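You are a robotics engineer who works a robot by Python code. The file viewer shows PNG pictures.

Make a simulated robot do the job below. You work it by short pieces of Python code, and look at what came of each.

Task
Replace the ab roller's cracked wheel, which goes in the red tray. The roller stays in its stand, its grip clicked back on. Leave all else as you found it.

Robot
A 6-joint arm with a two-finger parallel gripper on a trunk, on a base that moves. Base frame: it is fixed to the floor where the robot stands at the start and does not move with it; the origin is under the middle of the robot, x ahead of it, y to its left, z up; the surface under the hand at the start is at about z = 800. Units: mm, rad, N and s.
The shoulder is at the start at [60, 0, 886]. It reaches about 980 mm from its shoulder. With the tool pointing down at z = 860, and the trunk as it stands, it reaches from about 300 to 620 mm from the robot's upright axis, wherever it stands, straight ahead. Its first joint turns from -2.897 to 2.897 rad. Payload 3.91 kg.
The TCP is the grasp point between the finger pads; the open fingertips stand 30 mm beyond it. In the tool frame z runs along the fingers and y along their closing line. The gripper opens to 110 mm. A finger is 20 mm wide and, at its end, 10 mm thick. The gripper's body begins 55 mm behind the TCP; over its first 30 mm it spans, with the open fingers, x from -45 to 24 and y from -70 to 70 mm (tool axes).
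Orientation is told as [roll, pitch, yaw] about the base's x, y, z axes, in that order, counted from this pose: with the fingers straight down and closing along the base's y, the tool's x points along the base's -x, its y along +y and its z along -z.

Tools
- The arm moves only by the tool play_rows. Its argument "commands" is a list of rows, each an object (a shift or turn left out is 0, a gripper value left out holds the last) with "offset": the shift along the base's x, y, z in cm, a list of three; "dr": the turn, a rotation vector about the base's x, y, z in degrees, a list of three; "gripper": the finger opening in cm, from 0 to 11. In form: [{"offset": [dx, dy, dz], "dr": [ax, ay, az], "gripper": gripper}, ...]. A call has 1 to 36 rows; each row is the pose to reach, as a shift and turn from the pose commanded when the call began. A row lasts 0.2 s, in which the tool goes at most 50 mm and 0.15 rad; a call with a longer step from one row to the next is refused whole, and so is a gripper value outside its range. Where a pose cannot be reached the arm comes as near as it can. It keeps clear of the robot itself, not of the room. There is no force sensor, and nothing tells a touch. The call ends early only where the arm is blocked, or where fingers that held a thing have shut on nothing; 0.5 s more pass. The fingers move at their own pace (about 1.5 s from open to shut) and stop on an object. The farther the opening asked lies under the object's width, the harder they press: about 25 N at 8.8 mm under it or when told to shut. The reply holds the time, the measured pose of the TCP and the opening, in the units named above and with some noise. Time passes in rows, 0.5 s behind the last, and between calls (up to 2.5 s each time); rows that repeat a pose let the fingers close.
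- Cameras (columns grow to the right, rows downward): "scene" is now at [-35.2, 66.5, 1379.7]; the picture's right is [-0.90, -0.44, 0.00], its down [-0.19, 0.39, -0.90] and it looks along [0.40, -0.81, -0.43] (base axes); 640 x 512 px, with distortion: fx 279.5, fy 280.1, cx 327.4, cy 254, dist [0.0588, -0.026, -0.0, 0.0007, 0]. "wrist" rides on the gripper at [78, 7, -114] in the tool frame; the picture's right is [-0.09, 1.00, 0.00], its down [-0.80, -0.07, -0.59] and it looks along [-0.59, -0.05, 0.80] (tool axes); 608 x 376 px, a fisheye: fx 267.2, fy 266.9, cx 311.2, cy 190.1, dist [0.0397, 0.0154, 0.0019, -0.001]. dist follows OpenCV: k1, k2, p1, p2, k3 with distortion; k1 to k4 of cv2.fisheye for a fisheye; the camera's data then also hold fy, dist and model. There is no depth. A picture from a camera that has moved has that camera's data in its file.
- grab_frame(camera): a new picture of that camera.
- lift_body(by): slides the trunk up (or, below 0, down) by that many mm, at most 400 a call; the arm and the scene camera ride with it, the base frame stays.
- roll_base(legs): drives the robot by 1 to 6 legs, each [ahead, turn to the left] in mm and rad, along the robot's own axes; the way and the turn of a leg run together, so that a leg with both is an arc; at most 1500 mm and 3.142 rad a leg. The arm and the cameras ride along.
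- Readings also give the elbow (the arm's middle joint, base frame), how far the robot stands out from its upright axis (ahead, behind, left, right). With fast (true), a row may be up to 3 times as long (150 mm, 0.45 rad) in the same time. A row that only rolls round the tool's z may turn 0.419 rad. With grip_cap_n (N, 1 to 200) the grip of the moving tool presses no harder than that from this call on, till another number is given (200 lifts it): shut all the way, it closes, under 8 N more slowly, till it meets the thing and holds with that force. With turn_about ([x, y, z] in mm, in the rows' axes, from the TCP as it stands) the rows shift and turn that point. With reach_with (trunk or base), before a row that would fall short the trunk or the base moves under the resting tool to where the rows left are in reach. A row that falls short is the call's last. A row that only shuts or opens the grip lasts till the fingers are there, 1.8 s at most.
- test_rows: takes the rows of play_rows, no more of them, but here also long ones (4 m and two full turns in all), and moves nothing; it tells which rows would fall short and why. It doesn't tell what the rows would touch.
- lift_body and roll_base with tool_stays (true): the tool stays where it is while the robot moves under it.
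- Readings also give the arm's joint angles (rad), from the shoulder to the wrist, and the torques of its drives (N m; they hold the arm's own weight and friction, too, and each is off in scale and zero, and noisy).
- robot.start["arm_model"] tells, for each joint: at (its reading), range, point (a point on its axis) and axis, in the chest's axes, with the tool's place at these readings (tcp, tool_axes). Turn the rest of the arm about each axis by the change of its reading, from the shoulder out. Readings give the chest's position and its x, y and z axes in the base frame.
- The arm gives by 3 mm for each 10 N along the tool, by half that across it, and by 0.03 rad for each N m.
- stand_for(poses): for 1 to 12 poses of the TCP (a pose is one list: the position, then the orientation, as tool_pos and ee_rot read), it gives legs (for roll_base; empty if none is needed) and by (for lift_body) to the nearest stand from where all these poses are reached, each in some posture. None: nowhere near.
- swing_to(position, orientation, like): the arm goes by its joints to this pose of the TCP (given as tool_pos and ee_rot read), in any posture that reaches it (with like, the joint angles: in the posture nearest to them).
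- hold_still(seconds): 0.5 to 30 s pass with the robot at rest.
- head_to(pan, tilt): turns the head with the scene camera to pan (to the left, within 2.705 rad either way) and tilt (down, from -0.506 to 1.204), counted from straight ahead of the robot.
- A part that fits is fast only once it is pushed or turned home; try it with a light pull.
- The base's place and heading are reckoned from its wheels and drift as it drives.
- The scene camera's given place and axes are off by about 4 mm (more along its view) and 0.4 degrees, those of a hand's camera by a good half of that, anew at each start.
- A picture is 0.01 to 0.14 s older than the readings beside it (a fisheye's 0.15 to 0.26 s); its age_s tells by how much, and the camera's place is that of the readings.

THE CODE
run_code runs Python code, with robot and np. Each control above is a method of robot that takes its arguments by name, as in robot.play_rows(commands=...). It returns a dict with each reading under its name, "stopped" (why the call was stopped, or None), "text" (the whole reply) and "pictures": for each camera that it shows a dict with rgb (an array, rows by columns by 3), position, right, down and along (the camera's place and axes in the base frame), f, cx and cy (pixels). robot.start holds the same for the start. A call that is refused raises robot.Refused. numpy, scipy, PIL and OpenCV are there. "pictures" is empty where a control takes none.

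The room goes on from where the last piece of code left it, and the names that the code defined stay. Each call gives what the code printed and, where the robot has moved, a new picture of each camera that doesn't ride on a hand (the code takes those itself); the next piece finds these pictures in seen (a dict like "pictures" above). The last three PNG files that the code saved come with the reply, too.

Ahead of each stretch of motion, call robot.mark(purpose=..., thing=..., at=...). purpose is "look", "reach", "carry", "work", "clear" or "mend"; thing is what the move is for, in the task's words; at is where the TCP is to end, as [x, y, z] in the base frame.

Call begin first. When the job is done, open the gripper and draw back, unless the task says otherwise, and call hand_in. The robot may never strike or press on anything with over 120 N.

Request:
begin()

```text
The code runs in /workdir/runs/start0.
time: 0.0
tool_pos: [393.2, -167.5, 1161.8]
ee_rot: [0.0, 0.0, -0.003]
opening: 110.1
joint angles: [0.464, -0.072, 0.0, 1.534, -0.002, 1.677, -0.463]
joint torques: [-0.51, -8.96, 0.69, -8.1, 0.03, 0.01, 0.02]
elbow: [66.7, -3.5, 1289.2]
trunk travel left (down, up): [-311.0, 299.0]
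robot x, y, heading: [0.3, 0.6, -0.002]
stands out: [446.0, 260.0, 263.0, 263.0]
chest position: [-0.1, -1.0, 886.5]
chest axes: [[1.0, 0.0, 0.0], [0.0, 1.0, 0.0], [0.0, 0.0, 1.0]]
head pan, tilt: [-1.112, 0.443]
at 0 s; pictures: scene
```

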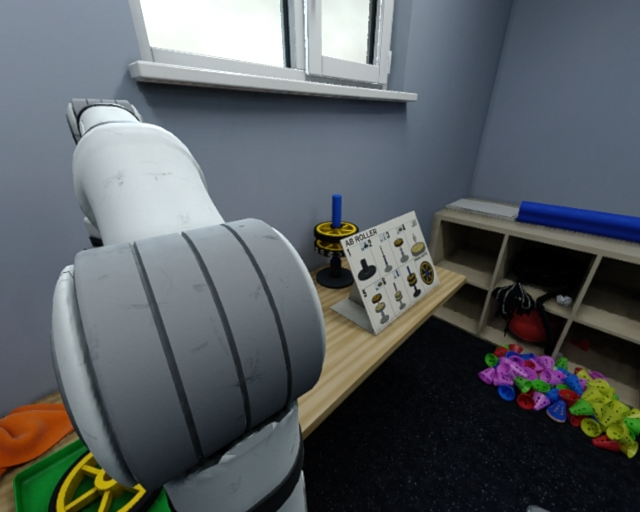

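```python
from PIL import Image
import cv2, json
print({k:v for k,v in robot.start.items() if k not in('pictures',)})
def save(p,name,scale=2):
    im=Image.fromarray(p['rgb']); im=im.resize((int(im.width*scale),int(im.height*scale)),Image.LANCZOS); im.save(name)
def info(p): return {k:v for k,v in p.items() if k!='rgb'}
w=robot.grab_frame(camera='wrist'); print(w['text']); w0=w['pictures']['wrist']; print(info(w0))
s0=robot.grab_frame(camera='scene')['pictures']['scene']; print(info(s0))
save(w0,'w.png'); 
Image.fromarray(s0['rgb']).crop((290,180,470,350)).resize((1260,1190),Image.LANCZOS).save('c.png')
```

```text
{'stopped': None, 'text': 'time: 0.0\ntool_pos: [393.2, -167.5, 1161.8]\nee_rot: [0.0, 0.0, -0.003]\nopening: 110.1\njoint angles: [0.464, -0.072, 0.0, 1.534, -0.002, 1.677, -0.463]\njoint torques: [-0.51, -8.96, 0.69, -8.1, 0.03, 0.01, 0.02]\nelbow: [66.7, -3.5, 1289.2]\ntrunk travel left (down, up): [-311.0, 299.0]\nrobot x, y, heading: [0.3, 0.6, -0.002]\nstands out: [446.0, 260.0, 263.0, 263.0]\nchest position: [-0.1, -1.0, 886.5]\nchest axes: [[1.0, 0.0, 0.0], [0.0, 1.0, 0.0], [0.0, 0.0, 1.0]]\nhead pan, tilt: [-1.112, 0.443]', 'time': 0.0, 'tool_pos': [393.2, -167.5, 1161.8], 'ee_rot': [0.0, 0.0, -0.003], 'opening': 110.1, 'joint angles': [0.464, -0.072, 0.0, 1.534, -0.002, 1.677, -0.463], 'joint torques': [-0.51, -8.96, 0.69, -8.1, 0.03, 0.01, 0.02], 'elbow': [66.7, -3.5, 1289.2], 'trunk travel left (down, up)': [-311.0, 299.0], 'robot x, y, heading': [0.3, 0.6, -0.002], 'stands out': [446.0, 260.0, 263.0, 263.0], 'chest position': [-0.1, -1.0, 886.5], 'chest axes': [[1.0, 0.0, 0.0], [0.0, 1.0, 0.0], [0.0, 0.0, 1.0]], 'head pan, tilt': [-1.112, 0.443], 'arm_model': {'at': [0.46408, -0.07103, 0.0, 1.53345, -0.00105, 1.67813, -0.46304], 'range': [[-2.86234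, 2.86234], [-1.46608, 2.05949], [0.0, 0.0], [0.03491, 2.56563], [-2.86234, 2.86234], [-2.00713, 2.00713], [-3.00197, 3.00197]], 'point': [[60.0, 0.0, -159.8], [60.0, 0.0, 0.2], [52.4, 3.8, 119.9], [68.3, -4.2, 401.8], [169.9, -55.1, 452.2], [393.6, -167.0, 479.4], [393.6, -167.1, 409.4]], 'axis': [[0.0, 0.0, -1.0], [0.4476, 0.8943, 0.0], [0.0, 0.0, 0.0], [0.4476, 0.8943, 0.0], [0.889, -0.4449, 0.108], [0.4477, 0.8942, -0.0009], [0.0005, -0.0013, -1.0]], 'slides': [False, False, False, False, False, False, False], 'tcp': [393.7, -167.3, 274.4], 'tool_axes': [[-1.0, 0.0011, -0.0005], [0.0011, 1.0, -0.0013], [0.0005, -0.0013, -1.0]]}}
taken
{'position': array([ 317.1, -160. , 1274.3]), 'right': array([ 0.0888,  0.996 , -0.0011]), 'down': array([ 0.8007, -0.0707,  0.595 ]), 'along': array([ 0.5925, -0.0536, -0.8038]), 'f': 267.2, 'cx': 311.2, 'cy': 190.1, 'fy': 266.9, 'dist': array([ 0.0397,  0.0154,  0.0019, -0.001 ]), 'model': 'fisheye', 'age_s': 0.219}
{'position': array([ -35.2,   66.5, 1379.7]), 'right': array([-0.8965, -0.4431,  0.    ]), 'down': array([-0.1903,  0.385 , -0.9031]), 'along': array([ 0.4001, -0.8096, -0.4295]), 'f': 279.5, 'cx': 327.4, 'cy': 254.0, 'fy': 280.1, 'dist': array([ 0.0588, -0.026 , -0.    ,  0.0007,  0.    ]), 'model': 'radial', 'age_s': 0.021}
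at 0 s; pictures: w.png, c.png
```

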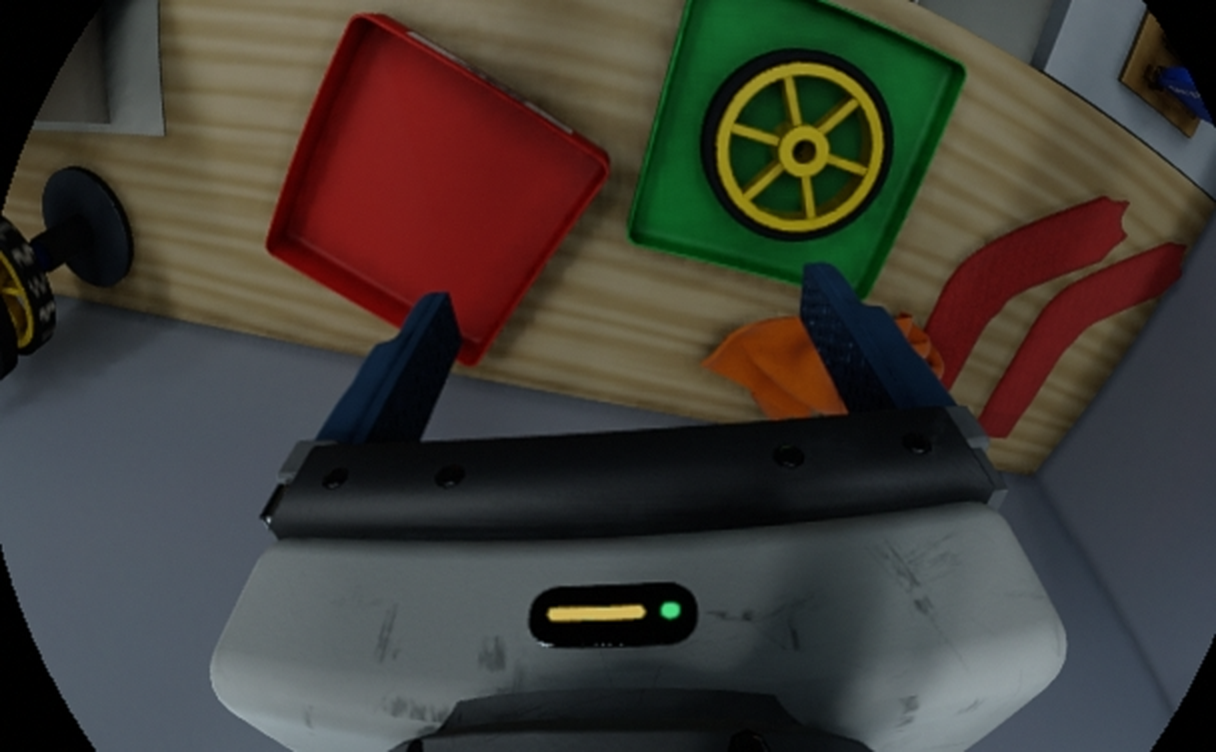

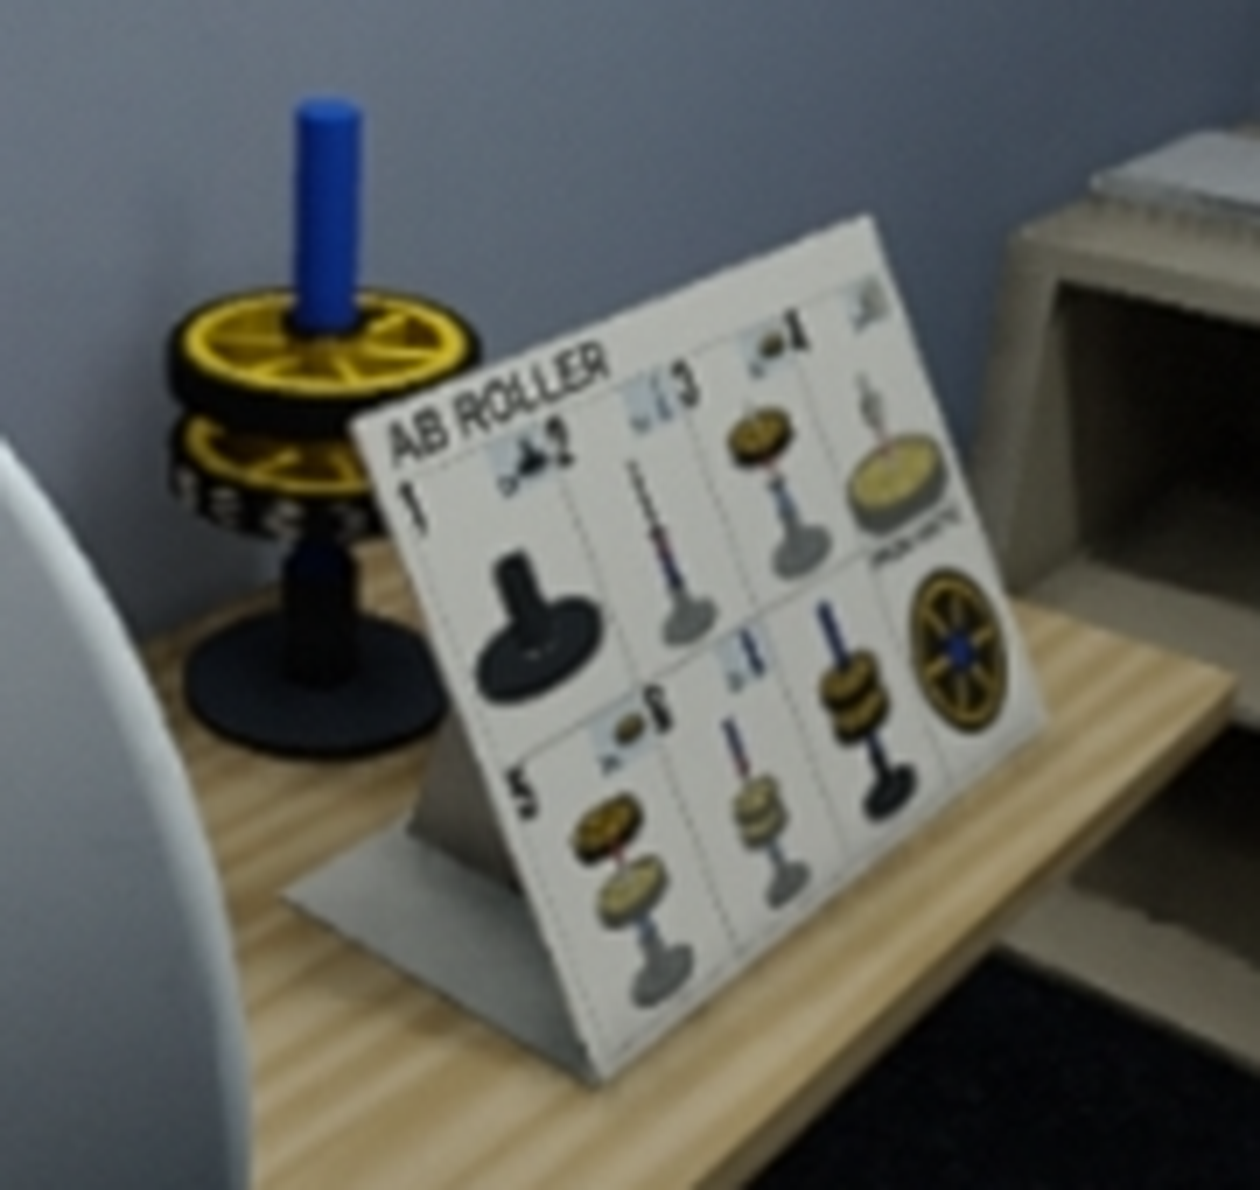

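```python
from scipy.spatial.transform import Rotation as Rot
np.set_printoptions(precision=1,suppress=True)
def KD(p):
    return np.array([[p['f'],0,p['cx']],[0,p['fy'],p['cy']],[0,0,1.]]),np.array(p['dist'],float)
def RC(p): return np.array([p['right'],p['down'],p['along']],float)
def rays(p,uv):
    K,D=KD(p); uv=np.array(uv,float).reshape(-1,1,2)
    if p['model']=='fisheye':
        m=(uv[:,0]-[p['cx'],p['cy']])/[p['f'],p['fy']]; td=np.linalg.norm(m,axis=1); t=td.copy()
        for i in range(30): t=td/(1+D[0]*t**2+D[1]*t**4+D[2]*t**6+D[3]*t**8)
        d=np.c_[m/np.maximum(td,1e-9)[:,None]*np.sin(t)[:,None],np.cos(t)]
    else:
        n=cv2.undistortPoints(uv,K,D)[:,0]; d=np.c_[n,np.ones(len(n))]
    d=d@RC(p); return d/np.linalg.norm(d,axis=1)[:,None]
def onz(p,uv,z):
    d=rays(p,uv); o=np.array(p['position']); return o+d*((z-o[2])/d[:,2])[:,None]
def proj(p,P):
    K,D=KD(p); c=(np.array(P,float).reshape(-1,3)-p['position'])@RC(p).T
    if p['model']=='fisheye':
        r=np.linalg.norm(c[:,:2],axis=1); t=np.arctan2(r,c[:,2]); td=t*(1+D[0]*t**2+D[1]*t**4+D[2]*t**6+D[3]*t**8)
        return c[:,:2]/np.maximum(r,1e-9)[:,None]*td[:,None]*[p['f'],p['fy']]+[p['cx'],p['cy']]
    return cv2.projectPoints(c,np.zeros(3),np.zeros(3),K,D)[0][:,0]
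def tri(obs):
    A=np.zeros((3,3));b=np.zeros(3);L=[]
    for p,uv in obs:
        d=rays(p,uv)[0];o=np.array(p['position']);M=np.eye(3)-np.outer(d,d);A+=M;b+=M@o;L.append((M,o))
    x=np.linalg.solve(A,b); return x,[round(float(np.linalg.norm(M@(x-o))),1) for M,o in L]
print('stand',tri([(s0,(290+322/7,180+675/7)),(w0,(90/2,226/2))]))
print('stand',onz(s0,[(290+322/7,180+675/7)],808),onz(w0,[(45,113)],808))
print('red',onz(w0,np.array([(365,10),(612,160),(470,367),(265,245)])/2,835))
print('green',onz(w0,np.array([(628,240),(968,68),(865,300),(803,150)])/2,835))
print('card',onz(w0,np.array([(163,135),(160,0),(35,130)])/2,800),onz(s0,np.array([(283,895),(598,1085),(1048,725)])/7+[290,180],800))
print('back edge',onz(w0,np.array([(60,297),(370,355),(740,422),(1035,472)])/2,800))
print('front edge',onz(s0,[(305,432),(466,278)],800),onz(w0,np.array([(920,3),(1210,200)])/2,800))
print('cloth',onz(w0,np.array([(703,362),(780,318),(910,315)])/2,805))
```

```text
stand (array([ 374.3, -833.6,  800.3]), [8.2, 8.2])
stand [[ 371.9 -836.3  808. ]] [[ 374.1 -809.   808. ]]
red [[ 263.4 -358.1  835. ]
 [ 417.6 -177.9  835. ]
 [ 610.3 -344.   835. ]
 [ 444.6 -525.5  835. ]]
green [[ 489.8 -170.9  835. ]
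 [ 340.   130.   835. ]
 [ 564.4   55.9  835. ]
 [ 417.   -18.8  835. ]]
card [[ 309.  -638.4  800. ]
 [ 180.7 -588.7  800. ]
 [ 239.  -850.1  800. ]] [[ 305.2 -645.7  800. ]
 [ 126.7 -585.2  800. ]
 [  -9.2 -979.8  800. ]]
back edge [[ 452.5 -964.5  800. ]
 [ 605.7 -475.1  800. ]
 [ 740.9  -57.5  800. ]
 [ 906.5  448.2  800. ]]
front edge [[  170.5  -245.7   800. ]
 [  -97.6 -1072.4   800. ]] [[288.3  98.  800. ]
 [448.7 576.1 800. ]]
cloth [[ 646.4 -103.   805. ]
 [ 597.6  -22.   805. ]
 [ 602.4  128.9  805. ]]
at 0 s; pictures: none, as the robot has not moved
```

```python
robot.mark(purpose='look',thing='floor beside the table, on the way to the ab roller',at=[393,-167,1162])
r=robot.head_to(pan=-1.75,tilt=1.0); print(r['text'])
s1=robot.grab_frame(camera='scene')['pictures']['scene']; print(info(s1))
save(s1,'s.png')
```

```text
time: 1.4
tool_pos: [393.2, -167.5, 1161.8]
ee_rot: [0.0, 0.0, -0.003]
opening: 110.1
joint angles: [0.464, -0.072, 0.0, 1.534, -0.002, 1.677, -0.463]
joint torques: [-0.63, -8.97, 0.38, -8.33, 0.05, 0.0, 0.01]
elbow: [66.7, -3.5, 1289.2]
trunk travel left (down, up): [-311.0, 299.0]
robot x, y, heading: [0.3, 0.6, -0.002]
stands out: [446.0, 260.0, 263.0, 263.0]
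chest position: [-0.1, -1.0, 886.5]
chest axes: [[1.0, 0.0, 0.0], [0.0, 1.0, 0.0], [0.0, 0.0, 1.0]]
head pan, tilt: [-1.747, 0.998]
{'position': array([ -88.9,   80.7, 1333.2]), 'right': array([-1. ,  0.2,  0. ]), 'down': array([ 0.1,  0.8, -0.5]), 'along': array([-0.1, -0.5, -0.8]), 'f': 279.5, 'cx': 327.4, 'cy': 254.0, 'fy': 280.1, 'dist': array([ 0.1, -0. , -0. ,  0. ,  0. ]), 'model': 'radial', 'age_s': 0.048}
at 1 s; pictures: scene, s.png
```

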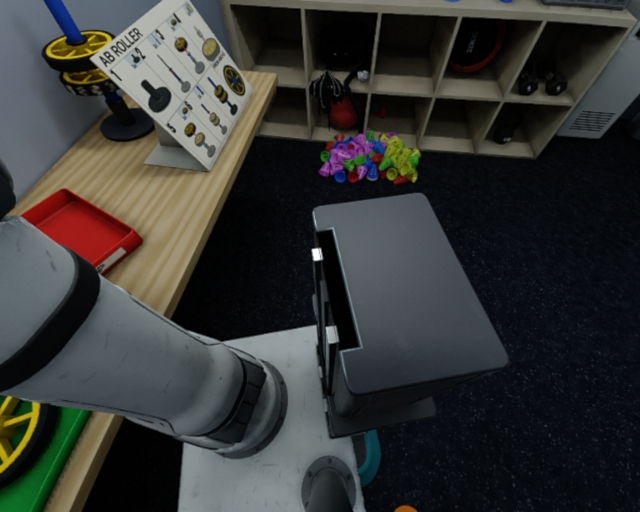

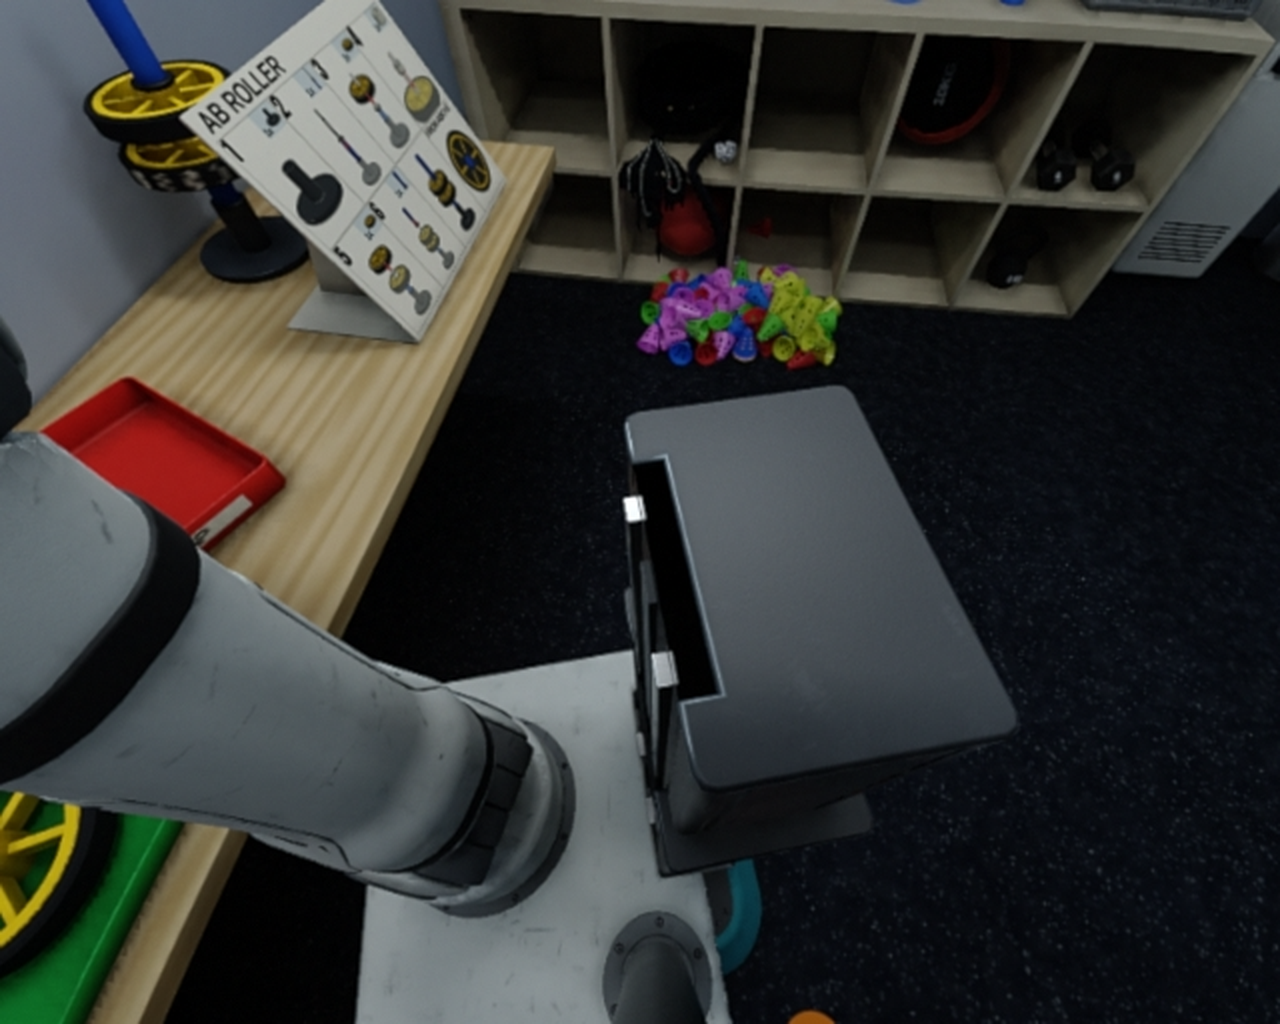

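```python
np.set_printoptions(precision=2,suppress=True)
H=-0.314; n_=np.array([np.cos(H),np.sin(H),0]); t_=np.array([-np.sin(H),np.cos(H),0])
def ab(P): P=np.array(P,float).reshape(-1,3); return np.c_[P@n_,P@t_,P[:,2]].round(0)
print('plate',onz(s1,np.array([(445,683),(630,652),(367,885),(357,1020),(730,1020)])/2,726))
print('orange',onz(s1,[(405,510)],30),'teal',onz(s1,[(378,455)],200))
def crop(p,box,name,s=6,gain=1.0,gamma=1.0):
    a=p['rgb'].astype(float)/255; a=np.clip((a*gain)**gamma,0,1)
    im=Image.fromarray((a*255).astype(np.uint8)).crop(box); im.resize((im.width*s,im.height*s),Image.BICUBIC).save(name)
c0=lambda x,y:(290+x/7,180+y/7)
for nm,a,b in [('card top near',c0(352,418),(181/2,117/2)),('card foot',c0(598,1085),(417/2,343/2)),('foot back',c0(283,895),(288/2,326/2)),('grip base',c0(328,325),(153/2,80/2)),('stand',c0(322,675),(255/2,244/2))]:
    x,e=tri([(s0,a),(s1,b)]); print(nm,x,e,ab(x))
def onvert(p,uv,xy):
    d=rays(p,uv);o=np.array(p['position']); s=(d[:,:2]@(np.array(xy)-o[:2]))/(d[:,:2]**2).sum(1); return o+d*s[:,None]
print(onvert(s0,[c0(328,108),c0(328,325),c0(170,345),c0(480,345),c0(170,385),c0(170,445),c0(170,490),c0(296,200),c0(361,200),c0(322,570)],(374,-833)))
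def onplane(p,uv,nrm,dd):
    d=rays(p,uv);o=np.array(p['position']); return o+d*((dd-o@nrm)/(d@nrm))[:,None]
print('card top',ab(onplane(s0,[c0(352,418)],t_,-517)))
print('sill',ab(onplane(s0,[(131,78),(130,64),(405,103)],n_,735)), ab(onplane(s0,[(140,76),(417,100)],n_,670)))
print('red',ab(onz(s1,np.array([(130,377),(285,480)])/2,835)))
print('edge',ab(onz(s1,np.array([(320,620),(553,148),(95,1000)])/2,800)))
def avg(cam,n=6):
    ps=[robot.grab_frame(camera=cam)['pictures'][cam] for i in range(n)]
    p=dict(ps[-1]); p['rgb']=np.mean([q['rgb'] for q in ps],0).round().astype(np.uint8); p['flt']=np.mean([q['rgb'] for q in ps],0)
    for k in('position','right','down','along'): p[k]=np.mean([q[k] for q in ps],0)
    return p
s1=avg('scene'); crop(s1,(30,0,270,180),'c.png',6,gamma=0.8)
```

```text
plate [[ 101.21 -126.24  726.  ]
 [ -97.61 -123.59  726.  ]
 [ 162.66   40.11  726.  ]
 [ 161.39  130.31  726.  ]
 [-131.28  183.22  726.  ]]
orange [[-314.62  324.18   30.  ]] teal [[-242.57  152.6   200.  ]]
card top near [ 292.65 -689.22 1038.54] [0.1, 0.1] [[ 491. -565. 1039.]]
card foot [ 130.62 -598.32  787.41] [0.9, 0.9] [[ 309. -529.  787.]]
foot back [ 316.57 -671.09  780.12] [0.8, 0.8] [[ 508. -541.  780.]]
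grip base [ 368.96 -831.01 1025.31] [0.2, 0.2] [[ 608. -676. 1025.]]
stand [ 360.46 -810.6   824.12] [0.2, 0.2] [[ 593. -660.  824.]]
[[ 372.3  -833.77 1139.77]
 [ 370.68 -834.5  1023.81]
 [ 444.57 -793.64 1013.95]
 [ 294.24 -861.32 1016.08]
 [ 444.96 -793.37  991.13]
 [ 445.55 -792.98  956.05]
 [ 446.01 -792.67  929.08]
 [ 386.63 -827.04 1091.98]
 [ 355.93 -840.79 1092.32]
 [ 371.81 -833.99  877.47]]
card top [[ 449. -517. 1065.]]
sill [[  735.  -164.  1453.]
 [  735.  -169.  1478.]
 [  735. -1274.  1444.]] [[  670.  -163.  1452.]
 [  670. -1264.  1453.]]
red [[ 587. -368.  835.]
 [ 333. -250.  835.]]
edge [[  248.  -116.   800.]
 [  236. -1059.   800.]
 [  277.   176.   800.]]
at 1 s; pictures: c.png
```

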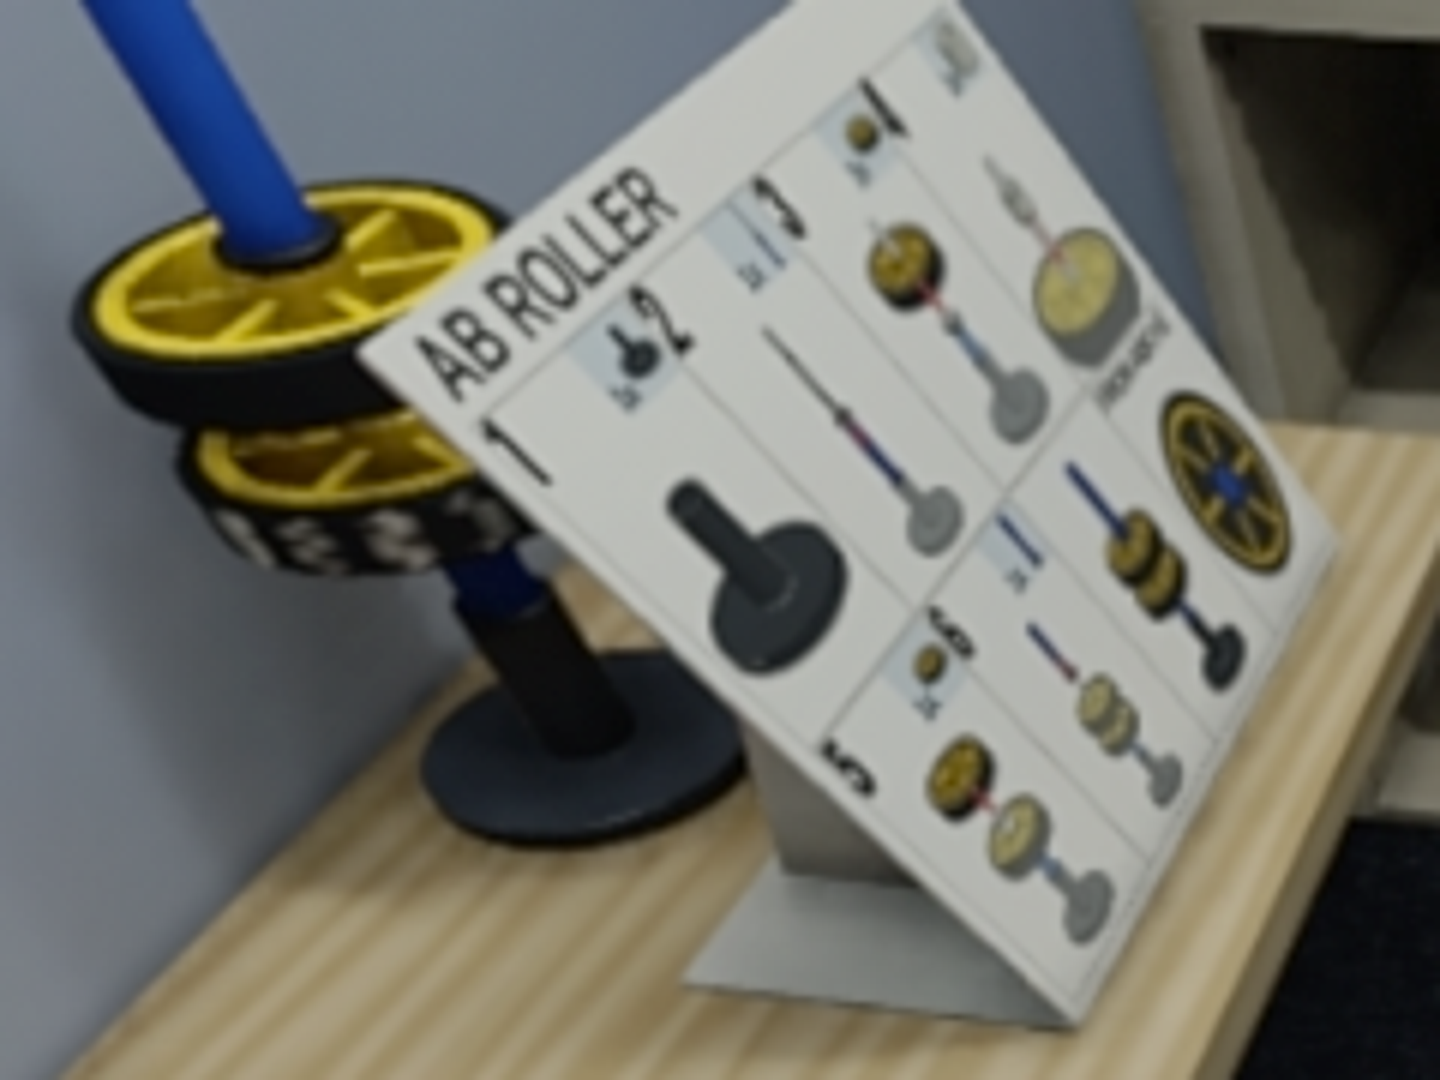

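```python
w0=avg('wrist')
robot.mark(purpose='reach',thing="ab roller's grip (stand within reach of roller and trays)",at=[393,-167,1162])
r=robot.roll_base(legs=[[0,1.257],[-180,0],[-70,-0.5]],tool_stays=True); print(r['text'])
if not r['stopped']:
    r=robot.lift_body(by=165,tool_stays=True); print(r['text'])
```

```text
time: 20.6
tool_pos: [393.7, -166.1, 1161.0]
ee_rot: [-0.002, -0.002, -0.004]
opening: 110.1
joint angles: [0.714, 0.117, 0.0, 1.323, 0.0, 1.702, 0.052]
joint torques: [-0.21, -13.66, 0.22, -7.78, 0.06, 0.02, 0.06]
elbow: [27.4, -183.2, 1280.0]
trunk travel left (down, up): [-311.0, 299.0]
robot x, y, heading: [-98.9, -229.3, 0.761]
stands out: [454.0, 260.0, 263.0, 350.0]
chest position: [-95.8, -227.9, 885.9]
chest axes: [[0.7254, 0.6884, -0.0002], [-0.6884, 0.7254, -0.0001], [0.0, 0.0002, 1.0]]
head pan, tilt: [-1.749, 0.998]
time: 23.7
tool_pos: [391.8, -166.8, 1159.2]
ee_rot: [0.001, 0.0, -0.006]
opening: 110.1
joint angles: [0.714, 0.112, 0.0, 1.777, 0.0, 1.251, 0.051]
joint torques: [-0.41, -14.05, 0.37, -8.4, 0.05, 0.09, 0.0]
elbow: [31.4, -182.1, 1445.8]
trunk travel left (down, up): [-476.0, 134.0]
robot x, y, heading: [-98.9, -229.3, 0.761]
stands out: [454.0, 260.0, 263.0, 350.0]
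chest position: [-96.7, -227.7, 1050.8]
chest axes: [[0.7254, 0.6883, -0.0001], [-0.6883, 0.7254, 0.0], [0.0001, 0.0, 1.0]]
head pan, tilt: [-1.749, 0.998]
at 24 s; pictures: scene
```

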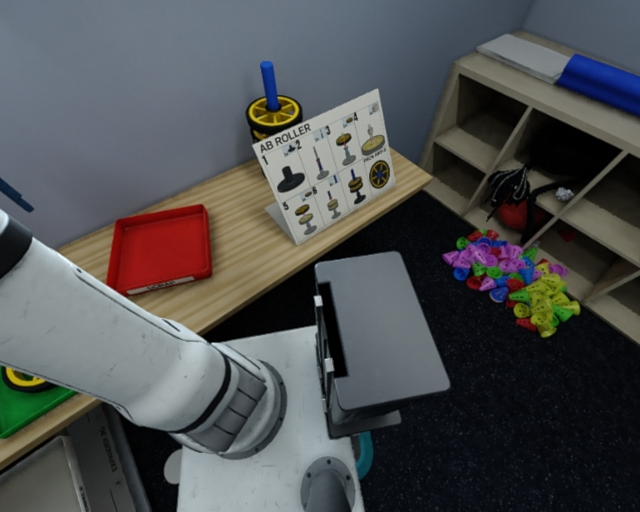

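```python
s2=avg('scene',8); w2=avg('wrist',8)
np.set_printoptions(precision=3,suppress=True)
print({k:s2[k] for k in('position','right','down','along')}); print({k:w2[k] for k in('position','right','down','along')})
crop(s2,(230,50,410,250),'c.png',7,gamma=0.8)
crop(w2,(330,0,480,140),'c2.png',8,gamma=0.7)
save(w2,'w.png')
```

```text
{'position': array([-216.2, -231.2, 1498. ]), 'right': array([-0.835, -0.55 ,  0.   ]), 'down': array([-0.462,  0.702, -0.542]), 'along': array([ 0.298, -0.453, -0.841])}
{'position': array([ 316.4, -159.8, 1273.6]), 'right': array([ 0.095,  0.995, -0.001]), 'down': array([ 0.8  , -0.076,  0.596]), 'along': array([ 0.593, -0.058, -0.803])}
at 24 s; pictures: c.png, c2.png, w.png
```

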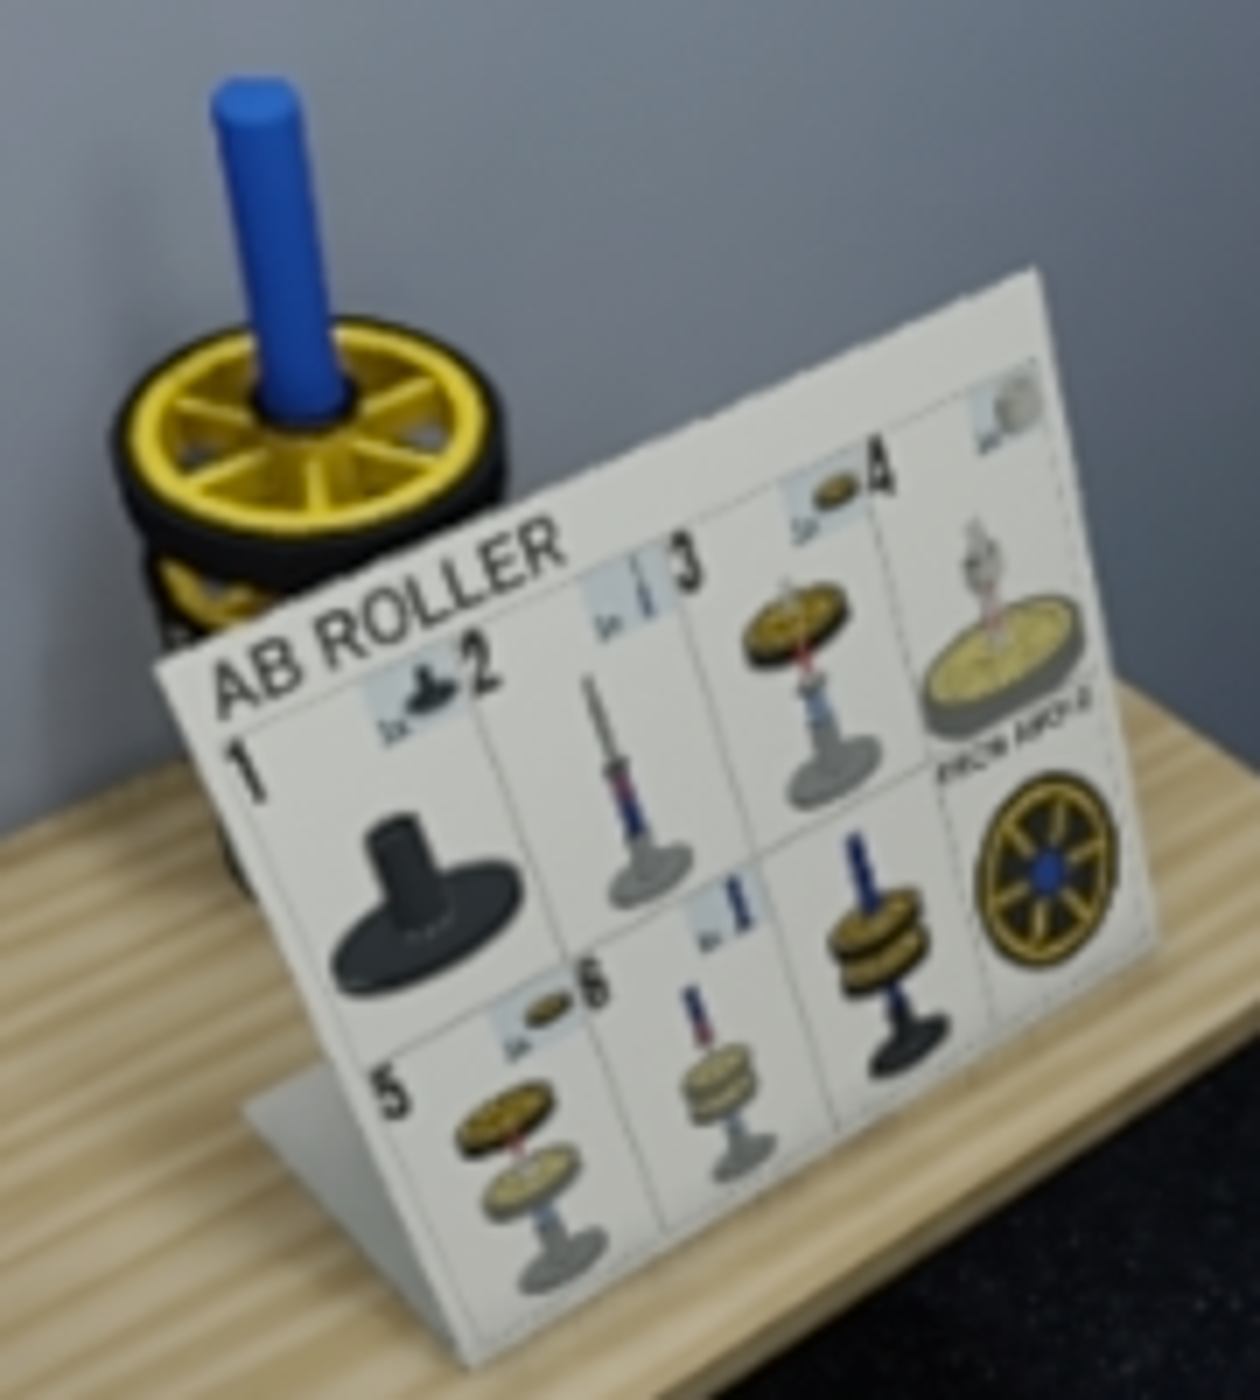

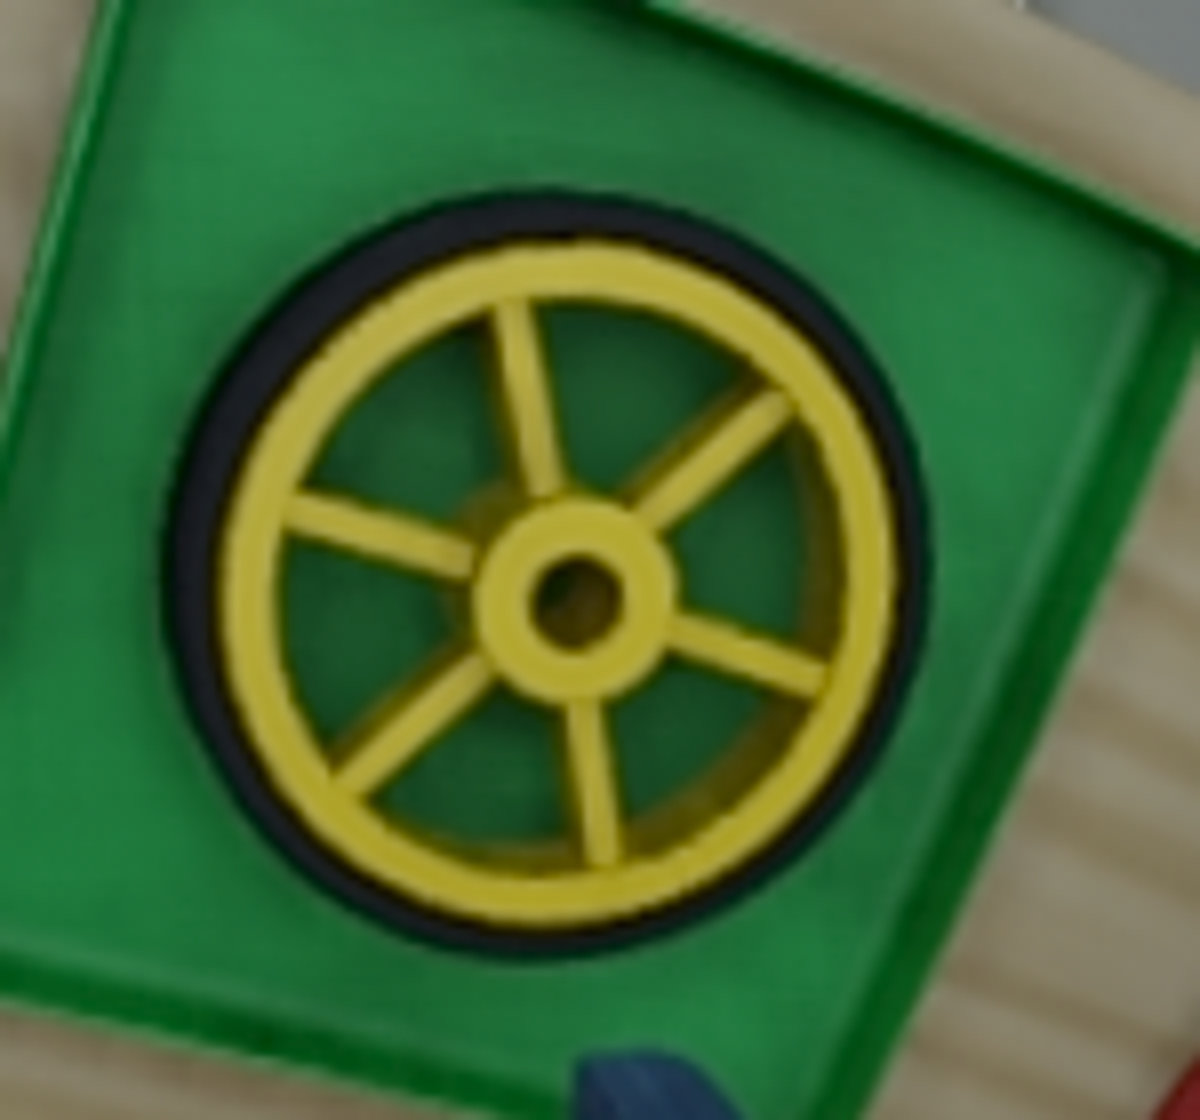

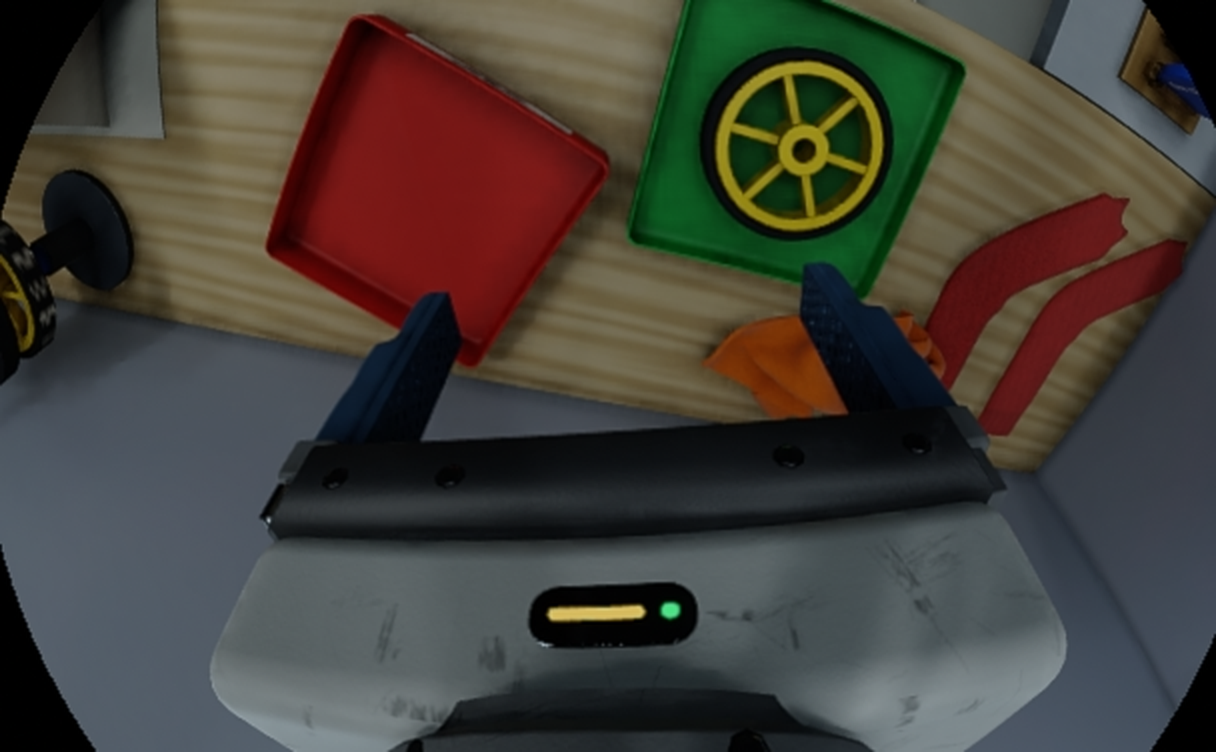

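```python
np.set_printoptions(precision=2,suppress=True)
c2=lambda x,y:(230+x/7-0.5,50+y/7-0.5)
for nm,o in [('card top near',[(s0,c0(349,415)),(s2,c2(155,665))]),('card top far',[(s0,c0(863,210)),(s2,c2(1035,266))]),('card foot',[(s0,c0(595,1082)),(s2,c2(470,1372))]),('foot back',[(s0,c0(280,892)),(s2,c2(240,1110)),(w2,(81,68.5))]),('grip top',[(s0,c0(325,107)),(s2,c2(256,100))]),('grip base',[(s0,c0(325,318)),(s2,c2(304,398))]),('red c1',[(s2,(205,204)),(w2,(132,122))]),('red c2',[(s2,(212,275)),(w2,(181,6))]),('red c3',[(s2,(115,220)),(w2,(235,183.5))])]:
    x,e=tri(o); print(nm,x,e,ab(x))
cw=lambda L:np.array(L)/8+[329.5,-0.5]
def circ(P):
    P=np.array(P)[:,:2];A=np.c_[2*P,np.ones(len(P))];s=np.linalg.lstsq(A,(P**2).sum(1),rcond=None)[0];return s[:2],np.sqrt(s[2]+s[:2]@s[:2])
for nm,L in [('rim out',[(560,240),(895,570),(550,922),(222,590)]),('rim in',[(570,298),(848,570),(550,873),(278,590)]),('hub',[(578,497),(678,597),(578,703),(475,600)]),('bore',[(578,553),(625,600),(578,651),(528,602)]),('tire',[(930,570),(540,962),(810,845)])]:
    print(nm,circ(onz(w2,cw(L),835)))
P=onz(w2,cw([(512,305),(785,402),(825,680),(603,862),(343,785),(290,510)]),832); c=P.mean(0); print(c,np.degrees(np.arctan2(*(P-c)[:,[1,0]].T)))
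P=onz(s2,[c2(175,407),c2(185,478),c2(320,505),c2(442,462),c2(430,385)],1015); c,rr=circ(P); print(c,rr,np.degrees(np.arctan2(P[:,1]-c[1],P[:,0]-c[0])))
R0=np.diag([-1.,1,-1])
def Rof(rpy): return Rot.from_euler('xyz',rpy).as_matrix()@R0
Rt=Rof(r['ee_rot']); pt=np.array(r['tool_pos'])
def intool(p,uv,pt,Rt,axis,val):
    d=rays(p,uv)@Rt; o=(p['position']-pt)@Rt; return o+d*((val-o[axis])/d[:,axis])[:,None]
print('rail',intool(w2,np.array([(305,447),(950,407),(275,538),(990,502)])/2,pt,Rt,0,20))
print('body',intool(w2,np.array([(210,670),(1065,640),(275,540),(990,503),(460,703),(775,695)])/2,pt,Rt,0,26))
print('finger',intool(w2,np.array([(425,297),(447,293),(807,265),(830,265),(375,345),(885,310),(320,440),(355,440)])/2,pt,Rt,0,10))
```

```text
card top near [ 265.97 -627.42 1066.08] [1.9, 1.9] [[ 447. -515. 1066.]]
card top far [  133.69 -1025.99  1064.7 ] [1.6, 1.6] [[ 444. -935. 1065.]]
card foot [ 125.59 -580.43  803.98] [1.8, 1.8] [[ 299. -513.  804.]]
foot back [ 306.61 -642.74  800.21] [2.7, 0.8, 2.1] [[ 490. -517.  800.]]
grip top [ 371.83 -830.94 1139.53] [1.6, 1.6] [[ 610. -675. 1140.]]
grip base [ 369.08 -827.57 1029.77] [0.5, 0.5] [[ 607. -673. 1030.]]
red c1 [ 442.42 -530.74  833.63] [2.5, 2.5] [[ 585. -368.  834.]]
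red c2 [ 259.15 -370.59  807.9 ] [2.0, 2.0] [[ 361. -272.  808.]]
red c3 [ 599.15 -339.06  848.15] [1.0, 1.0] [[ 675. -137.  848.]]
rim out (array([415.71, -20.87]), np.float64(73.65570695794288))
rim in (array([415.76, -20.62]), np.float64(62.182050226349766))
hub (array([416.96, -19.27]), np.float64(22.226077848108723))
bore (array([417.16, -19.45]), np.float64(10.597015548790456))
tire (array([415.39, -22.37]), np.float64(83.50244234756792))
[415.91 -21.01 832.  ] [-168.46  131.24   72.26   10.58  -49.67 -108.25]
[ 371.39 -830.75] 60.45608563783476 [  20.65   71.74  133.23 -170.28 -114.11]
rail [[ 20.   -55.76 -52.79]
 [ 20.    56.38 -53.31]
 [ 20.   -51.31 -73.35]
 [ 20.    52.92 -73.85]]
body [[ 26.   -45.33 -97.78]
 [ 26.    47.99 -97.85]
 [ 26.   -44.85 -78.13]
 [ 26.    47.83 -78.39]
 [ 26.   -13.34 -97.34]
 [ 26.    16.15 -97.28]]
finger [[ 10.   -59.01  23.19]
 [ 10.   -52.09  24.15]
 [ 10.    54.21  23.97]
 [ 10.    61.14  23.37]
 [ 10.   -65.37  -2.34]
 [ 10.    66.87  -3.95]
 [ 10.   -64.03 -39.6 ]
 [ 10.   -54.82 -40.04]]
at 24 s; pictures: none, as the robot has not moved
```

```python
from scipy.spatial.transform import Slerp
from scipy.optimize import least_squares
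UP=np.array([0,0,1.])
def dirv(az): return np.array([np.cos(np.radians(az)),np.sin(np.radians(az)),0])
def RT(az,phi,roll=0):
    # tool leans back toward azimuth az (base deg) by phi; camera on the upper side
    u=-dirv(az); f=np.radians(phi); z=u*np.sin(f)-UP*np.cos(f); x=u*np.cos(f)+UP*np.sin(f)
    return Rot.from_rotvec(u*np.radians(roll)).as_matrix()@np.c_[x,np.cross(z,x),z]
S={'p':np.array(r['tool_pos'],float),'R':Rof(r['ee_rot']),'g':110.}
def rows_of(poses):
    out=[]
    for p,R,g in poses:
        d={'offset':[float(v) for v in (p-S['p'])/10],'dr':[float(v) for v in np.degrees(Rot.from_matrix(R@S['R'].T).as_rotvec())]}
        if g is not None: d['gripper']=float(g)/10
        out.append(d)
    return out
def path(wps,v=200,w=0.6,blend=30,g=None,gspan=(0,1),acc=500,start=None):
    # wps: list of (p,R) or (p,R,vmax); rounded corners, smooth speed
    p0,Rr=(S['p'],S['R']) if start is None else start
    P=[p0];Q=[Rot.from_matrix(Rr).as_quat()];V=[]
    for wp in wps:
        p=np.array(wp[0],float);R=wp[1] if wp[1] is not None else Rr; vv=wp[2] if len(wp)>2 else v
        ang=Rot.from_matrix(R@Rr.T).magnitude(); L=max(np.linalg.norm(p-p0),ang*100,1e-3); n=max(int(L*2),4)
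        s=np.linspace(0,1,n+1)[1:]; q=Slerp([0,1],Rot.from_matrix([Rr,R]))(s).as_quat()
        for si,qi in zip(s,q):
            P.append(p0+(p-p0)*si); Q.append(qi if qi@Q[-1]>0 else -qi); V.append(vv)
        p0,Rr=p,R
    X=np.c_[np.array(P),np.array(Q)]; k=min(int(blend*2),len(X)-2)
    if len(wps)>1 and k>0:
        E=np.r_[2*X[0]-X[k:0:-1],X,2*X[-1]-X[-2:-k-2:-1]]; ker=np.ones(2*k+1)/(2*k+1)
        X=np.c_[[np.convolve(E[:,j],ker,'valid') for j in range(7)]].T
    RR=Rot.from_quat(X[:,3:]); dl=np.linalg.norm(np.diff(X[:,:3],axis=0),axis=1); da=(RR[1:]*RR[:-1].inv()).magnitude()
    ds=np.maximum(np.maximum(dl,da*100),1e-6); vm=ds/np.maximum(np.maximum(dl/np.array(V),da/w),1e-9)
    u=np.r_[0,np.minimum(vm[1:],vm[:-1]),0]
    for i in range(1,len(u)): u[i]=min(u[i],np.sqrt(u[i-1]**2+2*acc*ds[i-1]))
    for i in range(len(u)-2,-1,-1): u[i]=min(u[i],np.sqrt(u[i+1]**2+2*acc*ds[i]))
    T=np.r_[0,np.cumsum(2*ds/(u[1:]+u[:-1]))]; N=int(np.ceil(T[-1]/0.2)); out=[]
    for i in range(1,N+1):
        x=np.array([np.interp(T[-1]*i/N,T,X[:,j]) for j in range(7)])
        out.append((x[:3],Rot.from_quat(x[3:]).as_matrix(),g if (g is not None and i/N>=gspan[0]) else None))
    return out
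LOG=[]
def play(poses,**kw):
    global r
    r=robot.play_rows(commands=rows_of(poses),**kw)
    S['p'],S['R']=poses[-1][0].copy(),poses[-1][1].copy()
    e=np.array(r['tool_pos'])-S['p']; er=np.degrees(Rot.from_matrix(Rof(r['ee_rot'])@S['R'].T).as_rotvec())
    LOG.append((S['p'].copy(),S['R'].copy(),{k:v for k,v in r.items() if k!='pictures'}))
    print('rows',len(poses),'t',r['time'],'stopped',r['stopped'],'pos',r['tool_pos'],'err',e,'rot err',er,'open',r['opening']); print(' q',r['joint angles'],'tau',r['joint torques'],'chest z',r['chest position'][2])
    return r
def test(poses): 
    t=robot.test_rows(commands=rows_of(poses)); print(len(poses),t['text']); return t
AM=robot.start['arm_model']
def fk(q,rd):
    Tm=np.eye(4); pts=[];axs=[]
    for j in range(7):
        a=np.array(AM['axis'][j]);p=np.array(AM['point'][j]); pts.append(Tm[:3,:3]@p+Tm[:3,3]); axs.append(Tm[:3,:3]@a)
        M=np.eye(4);M[:3,:3]=Rot.from_rotvec(a*(q[j]-AM['at'][j])).as_matrix();M[:3,3]=p-M[:3,:3]@p;Tm=Tm@M
    C=np.array(rd['chest axes']).T;c=np.array(rd['chest position'])
    return C@(Tm[:3,:3]@AM['tcp']+Tm[:3,3])+c, C@Tm[:3,:3]@np.array(AM['tool_axes']).T, np.array(pts)@C.T+c, np.array(axs)@C.T
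def ik(p,R,q0,rd):
    def f(q):
        a,b,_,_=fk(q,rd); return np.r_[a-p,200*Rot.from_matrix(b@R.T).as_rotvec(),q[2]]
    s=least_squares(f,q0,method='lm'); return s.x,np.linalg.norm(s.fun)
AX=np.array([370.5,-830,0.])
Rg=RT(42,40)
G=AX+[0,0,1115]
pre=G-Rg[:,2]*95
pl=path([(pre-Rg[:,2]*25+t_*80,Rg),(pre,Rg)],g=60,blend=40)
test(pl)
q=np.array(r['joint angles'])
for p,R,g in pl: q,e=ik(p,R,q,r)
print(q,e)
Rw=RT(71,36)
L=[('grip',G,Rg),('grip up',G+[0,0,115],Rg),('wheel top',AX+dirv(71)*48+[0,0,1170],Rw),('wheel low',AX+dirv(71)*48+[0,0,955],Rw),('spacer',AX+dirv(71)*12+[0,0,985],RT(71,55)),('park',n_*620+t_*-432+[0,0,835],Rw),('red',n_*522+t_*-150+[0,0,840],Rw),('green',n_*402+t_*159+[0,0,840],Rw),('grip park',n_*380+t_*-400+[0,0,890],Rg)]
for nm,p,R in L:
    q,e=ik(p,R,q,r); pts=fk(q,r)[2]
    seg=np.linspace(pts[4],pts[5],50); card=np.linspace([266,-627,1066],[134,-1026,1065],50)
    print(nm,q,round(e,1),'wrist',ab(pts[5]),'card dist',np.linalg.norm(seg[:,None]-card[None],axis=2).min().round())
test([(p,R,None) for nm,p,R in L])
```

```text
18 would fall short: row 14, 15, 16, 17, 18 (row 14: joint 5 at its end (1 is at the shoulder); short by 30.0 mm and 0.052 rad; no clear posture reaches the last pose from here; it does with the tool turned by [-0.297, -0.262, 0.332] rad about the base axes; with reach_with the robot looks for a place from which the rows are in reach)
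[ 1.49  1.1   0.    0.2  -0.73  1.73 -1.67] 33.14228879937099
grip [ 1.57  1.19  0.    0.2  -0.71  1.68 -1.67] 13.9 wrist [[ 658. -550. 1268.]] card dist 176.0
grip up [ 1.57  1.05  0.    0.2  -0.74  1.68 -1.76] 42.0 wrist [[ 628. -529. 1368.]] card dist 245.0
wheel top [ 1.55  1.37  0.   -0.41 -0.58  1.82 -2.28] 0.0 wrist [[ 612. -507. 1336.]] card dist 163.0
wheel low [ 1.55  1.84  0.   -0.77 -0.56  1.74 -2.22] 0.0 wrist [[ 612. -507. 1121.]] card dist 85.0
spacer [ 1.54  1.88  0.   -0.81 -0.83  1.54 -2.23] 0.0 wrist [[ 612. -495. 1103.]] card dist 97.0
park [ 1.26  2.15  0.   -1.05 -0.65  1.85 -1.99] 0.0 wrist [[ 622. -312. 1001.]] card dist 261.0
red [ 0.77  2.31  0.   -1.39 -0.81  2.26 -1.76] 0.0 wrist [[ 524.  -30. 1006.]] card dist 474.0
green [ 0.2   2.16  0.   -1.09 -0.64  2.48 -1.11] 0.0 wrist [[ 404.  279. 1006.]] card dist 675.0
grip park [ 1.28  2.38  0.   -1.71 -1.09  2.38 -2.11] 0.0 wrist [[ 446. -286. 1047.]] card dist 229.0
9 would fall short: row 1, 2, 3 (row 1: the arm is stretched; short by 35.0 mm and 0.052 rad; another posture of the arm reaches the last pose; with reach_with the robot looks for a place from which the rows are in reach)
at 24 s; pictures: scene
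```

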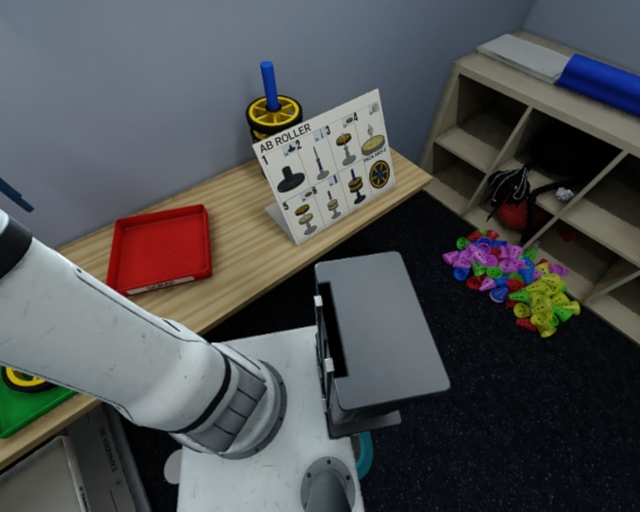

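```python
Rg=RT(101,45)
pre=G-Rg[:,2]*95
pl=path([(pre-Rg[:,2]*25+t_*60,Rg),(pre,Rg)],g=60,blend=40)
test(pl)
L=[('grip',G,Rg),('grip up',G+[0,0,115],Rg),('wheel top',AX+dirv(71)*48+[0,0,1170],Rw),('wheel low',AX+dirv(71)*48+[0,0,955],Rw),('spacer',AX+dirv(71)*12+[0,0,985],RT(71,55)),('park',n_*620+t_*-432+[0,0,835],Rw),('red',n_*522+t_*-150+[0,0,840],Rw),('green',n_*402+t_*159+[0,0,840],Rw),('grip park',n_*380+t_*-400+[0,0,890],Rg)]
for nm,p,R in L:
    q,e=ik(p,R,np.array([1.,0.6,0,1.4,-0.8,0.8,-1.5]),r); pts=fk(q,r)[2]
    seg=np.linspace(pts[4],pts[5],50); card=np.linspace([266,-627,1066],[134,-1026,1065],50)
    print(nm,q,round(e,1),'wrist',ab(pts[5]),'card dist',np.linalg.norm(seg[:,None]-card[None],axis=2).min().round())
test([(p,R,None) for nm,p,R in L]);
```

```text
20 every row is in reach
grip [ 1.66  0.66  0.    1.23 -0.61  0.61 -2.27] 0.0 wrist [[ 539. -548. 1260.]] card dist 214.0
grip up [ 1.66  0.64  0.    0.97 -0.44  0.86 -2.49] 0.0 wrist [[ 539. -548. 1375.]] card dist 313.0
wheel top [ 1.55  0.79  0.    0.81 -0.58  1.29 -1.94] 0.0 wrist [[ 612. -507. 1336.]] card dist 285.0
wheel low [ 1.55  0.91  0.    1.17 -0.74  0.9  -1.61] 0.0 wrist [[ 612. -507. 1121.]] card dist 143.0
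spacer [ 1.54  0.92  0.    1.2  -1.18  0.93 -1.29] 0.0 wrist [[ 612. -495. 1103.]] card dist 138.0
park [ 1.26  0.96  0.    1.44 -0.89  0.84 -1.09] 0.0 wrist [[ 622. -312. 1001.]] card dist 239.0
red [ 0.77  0.81  0.    1.78 -0.76  0.94 -0.67] 0.0 wrist [[ 524.  -30. 1006.]] card dist 465.0
green [ 0.2   0.94  0.    1.48 -0.4   1.26 -0.45] 0.0 wrist [[ 404.  279. 1006.]] card dist 694.0
grip park [ 1.33  0.46  0.    2.51 -5.32 -0.67  2.94] 0.0 wrist [[ 310. -273. 1035.]] card dist 279.0
9 every row is in reach
at 24 s; pictures: scene
```

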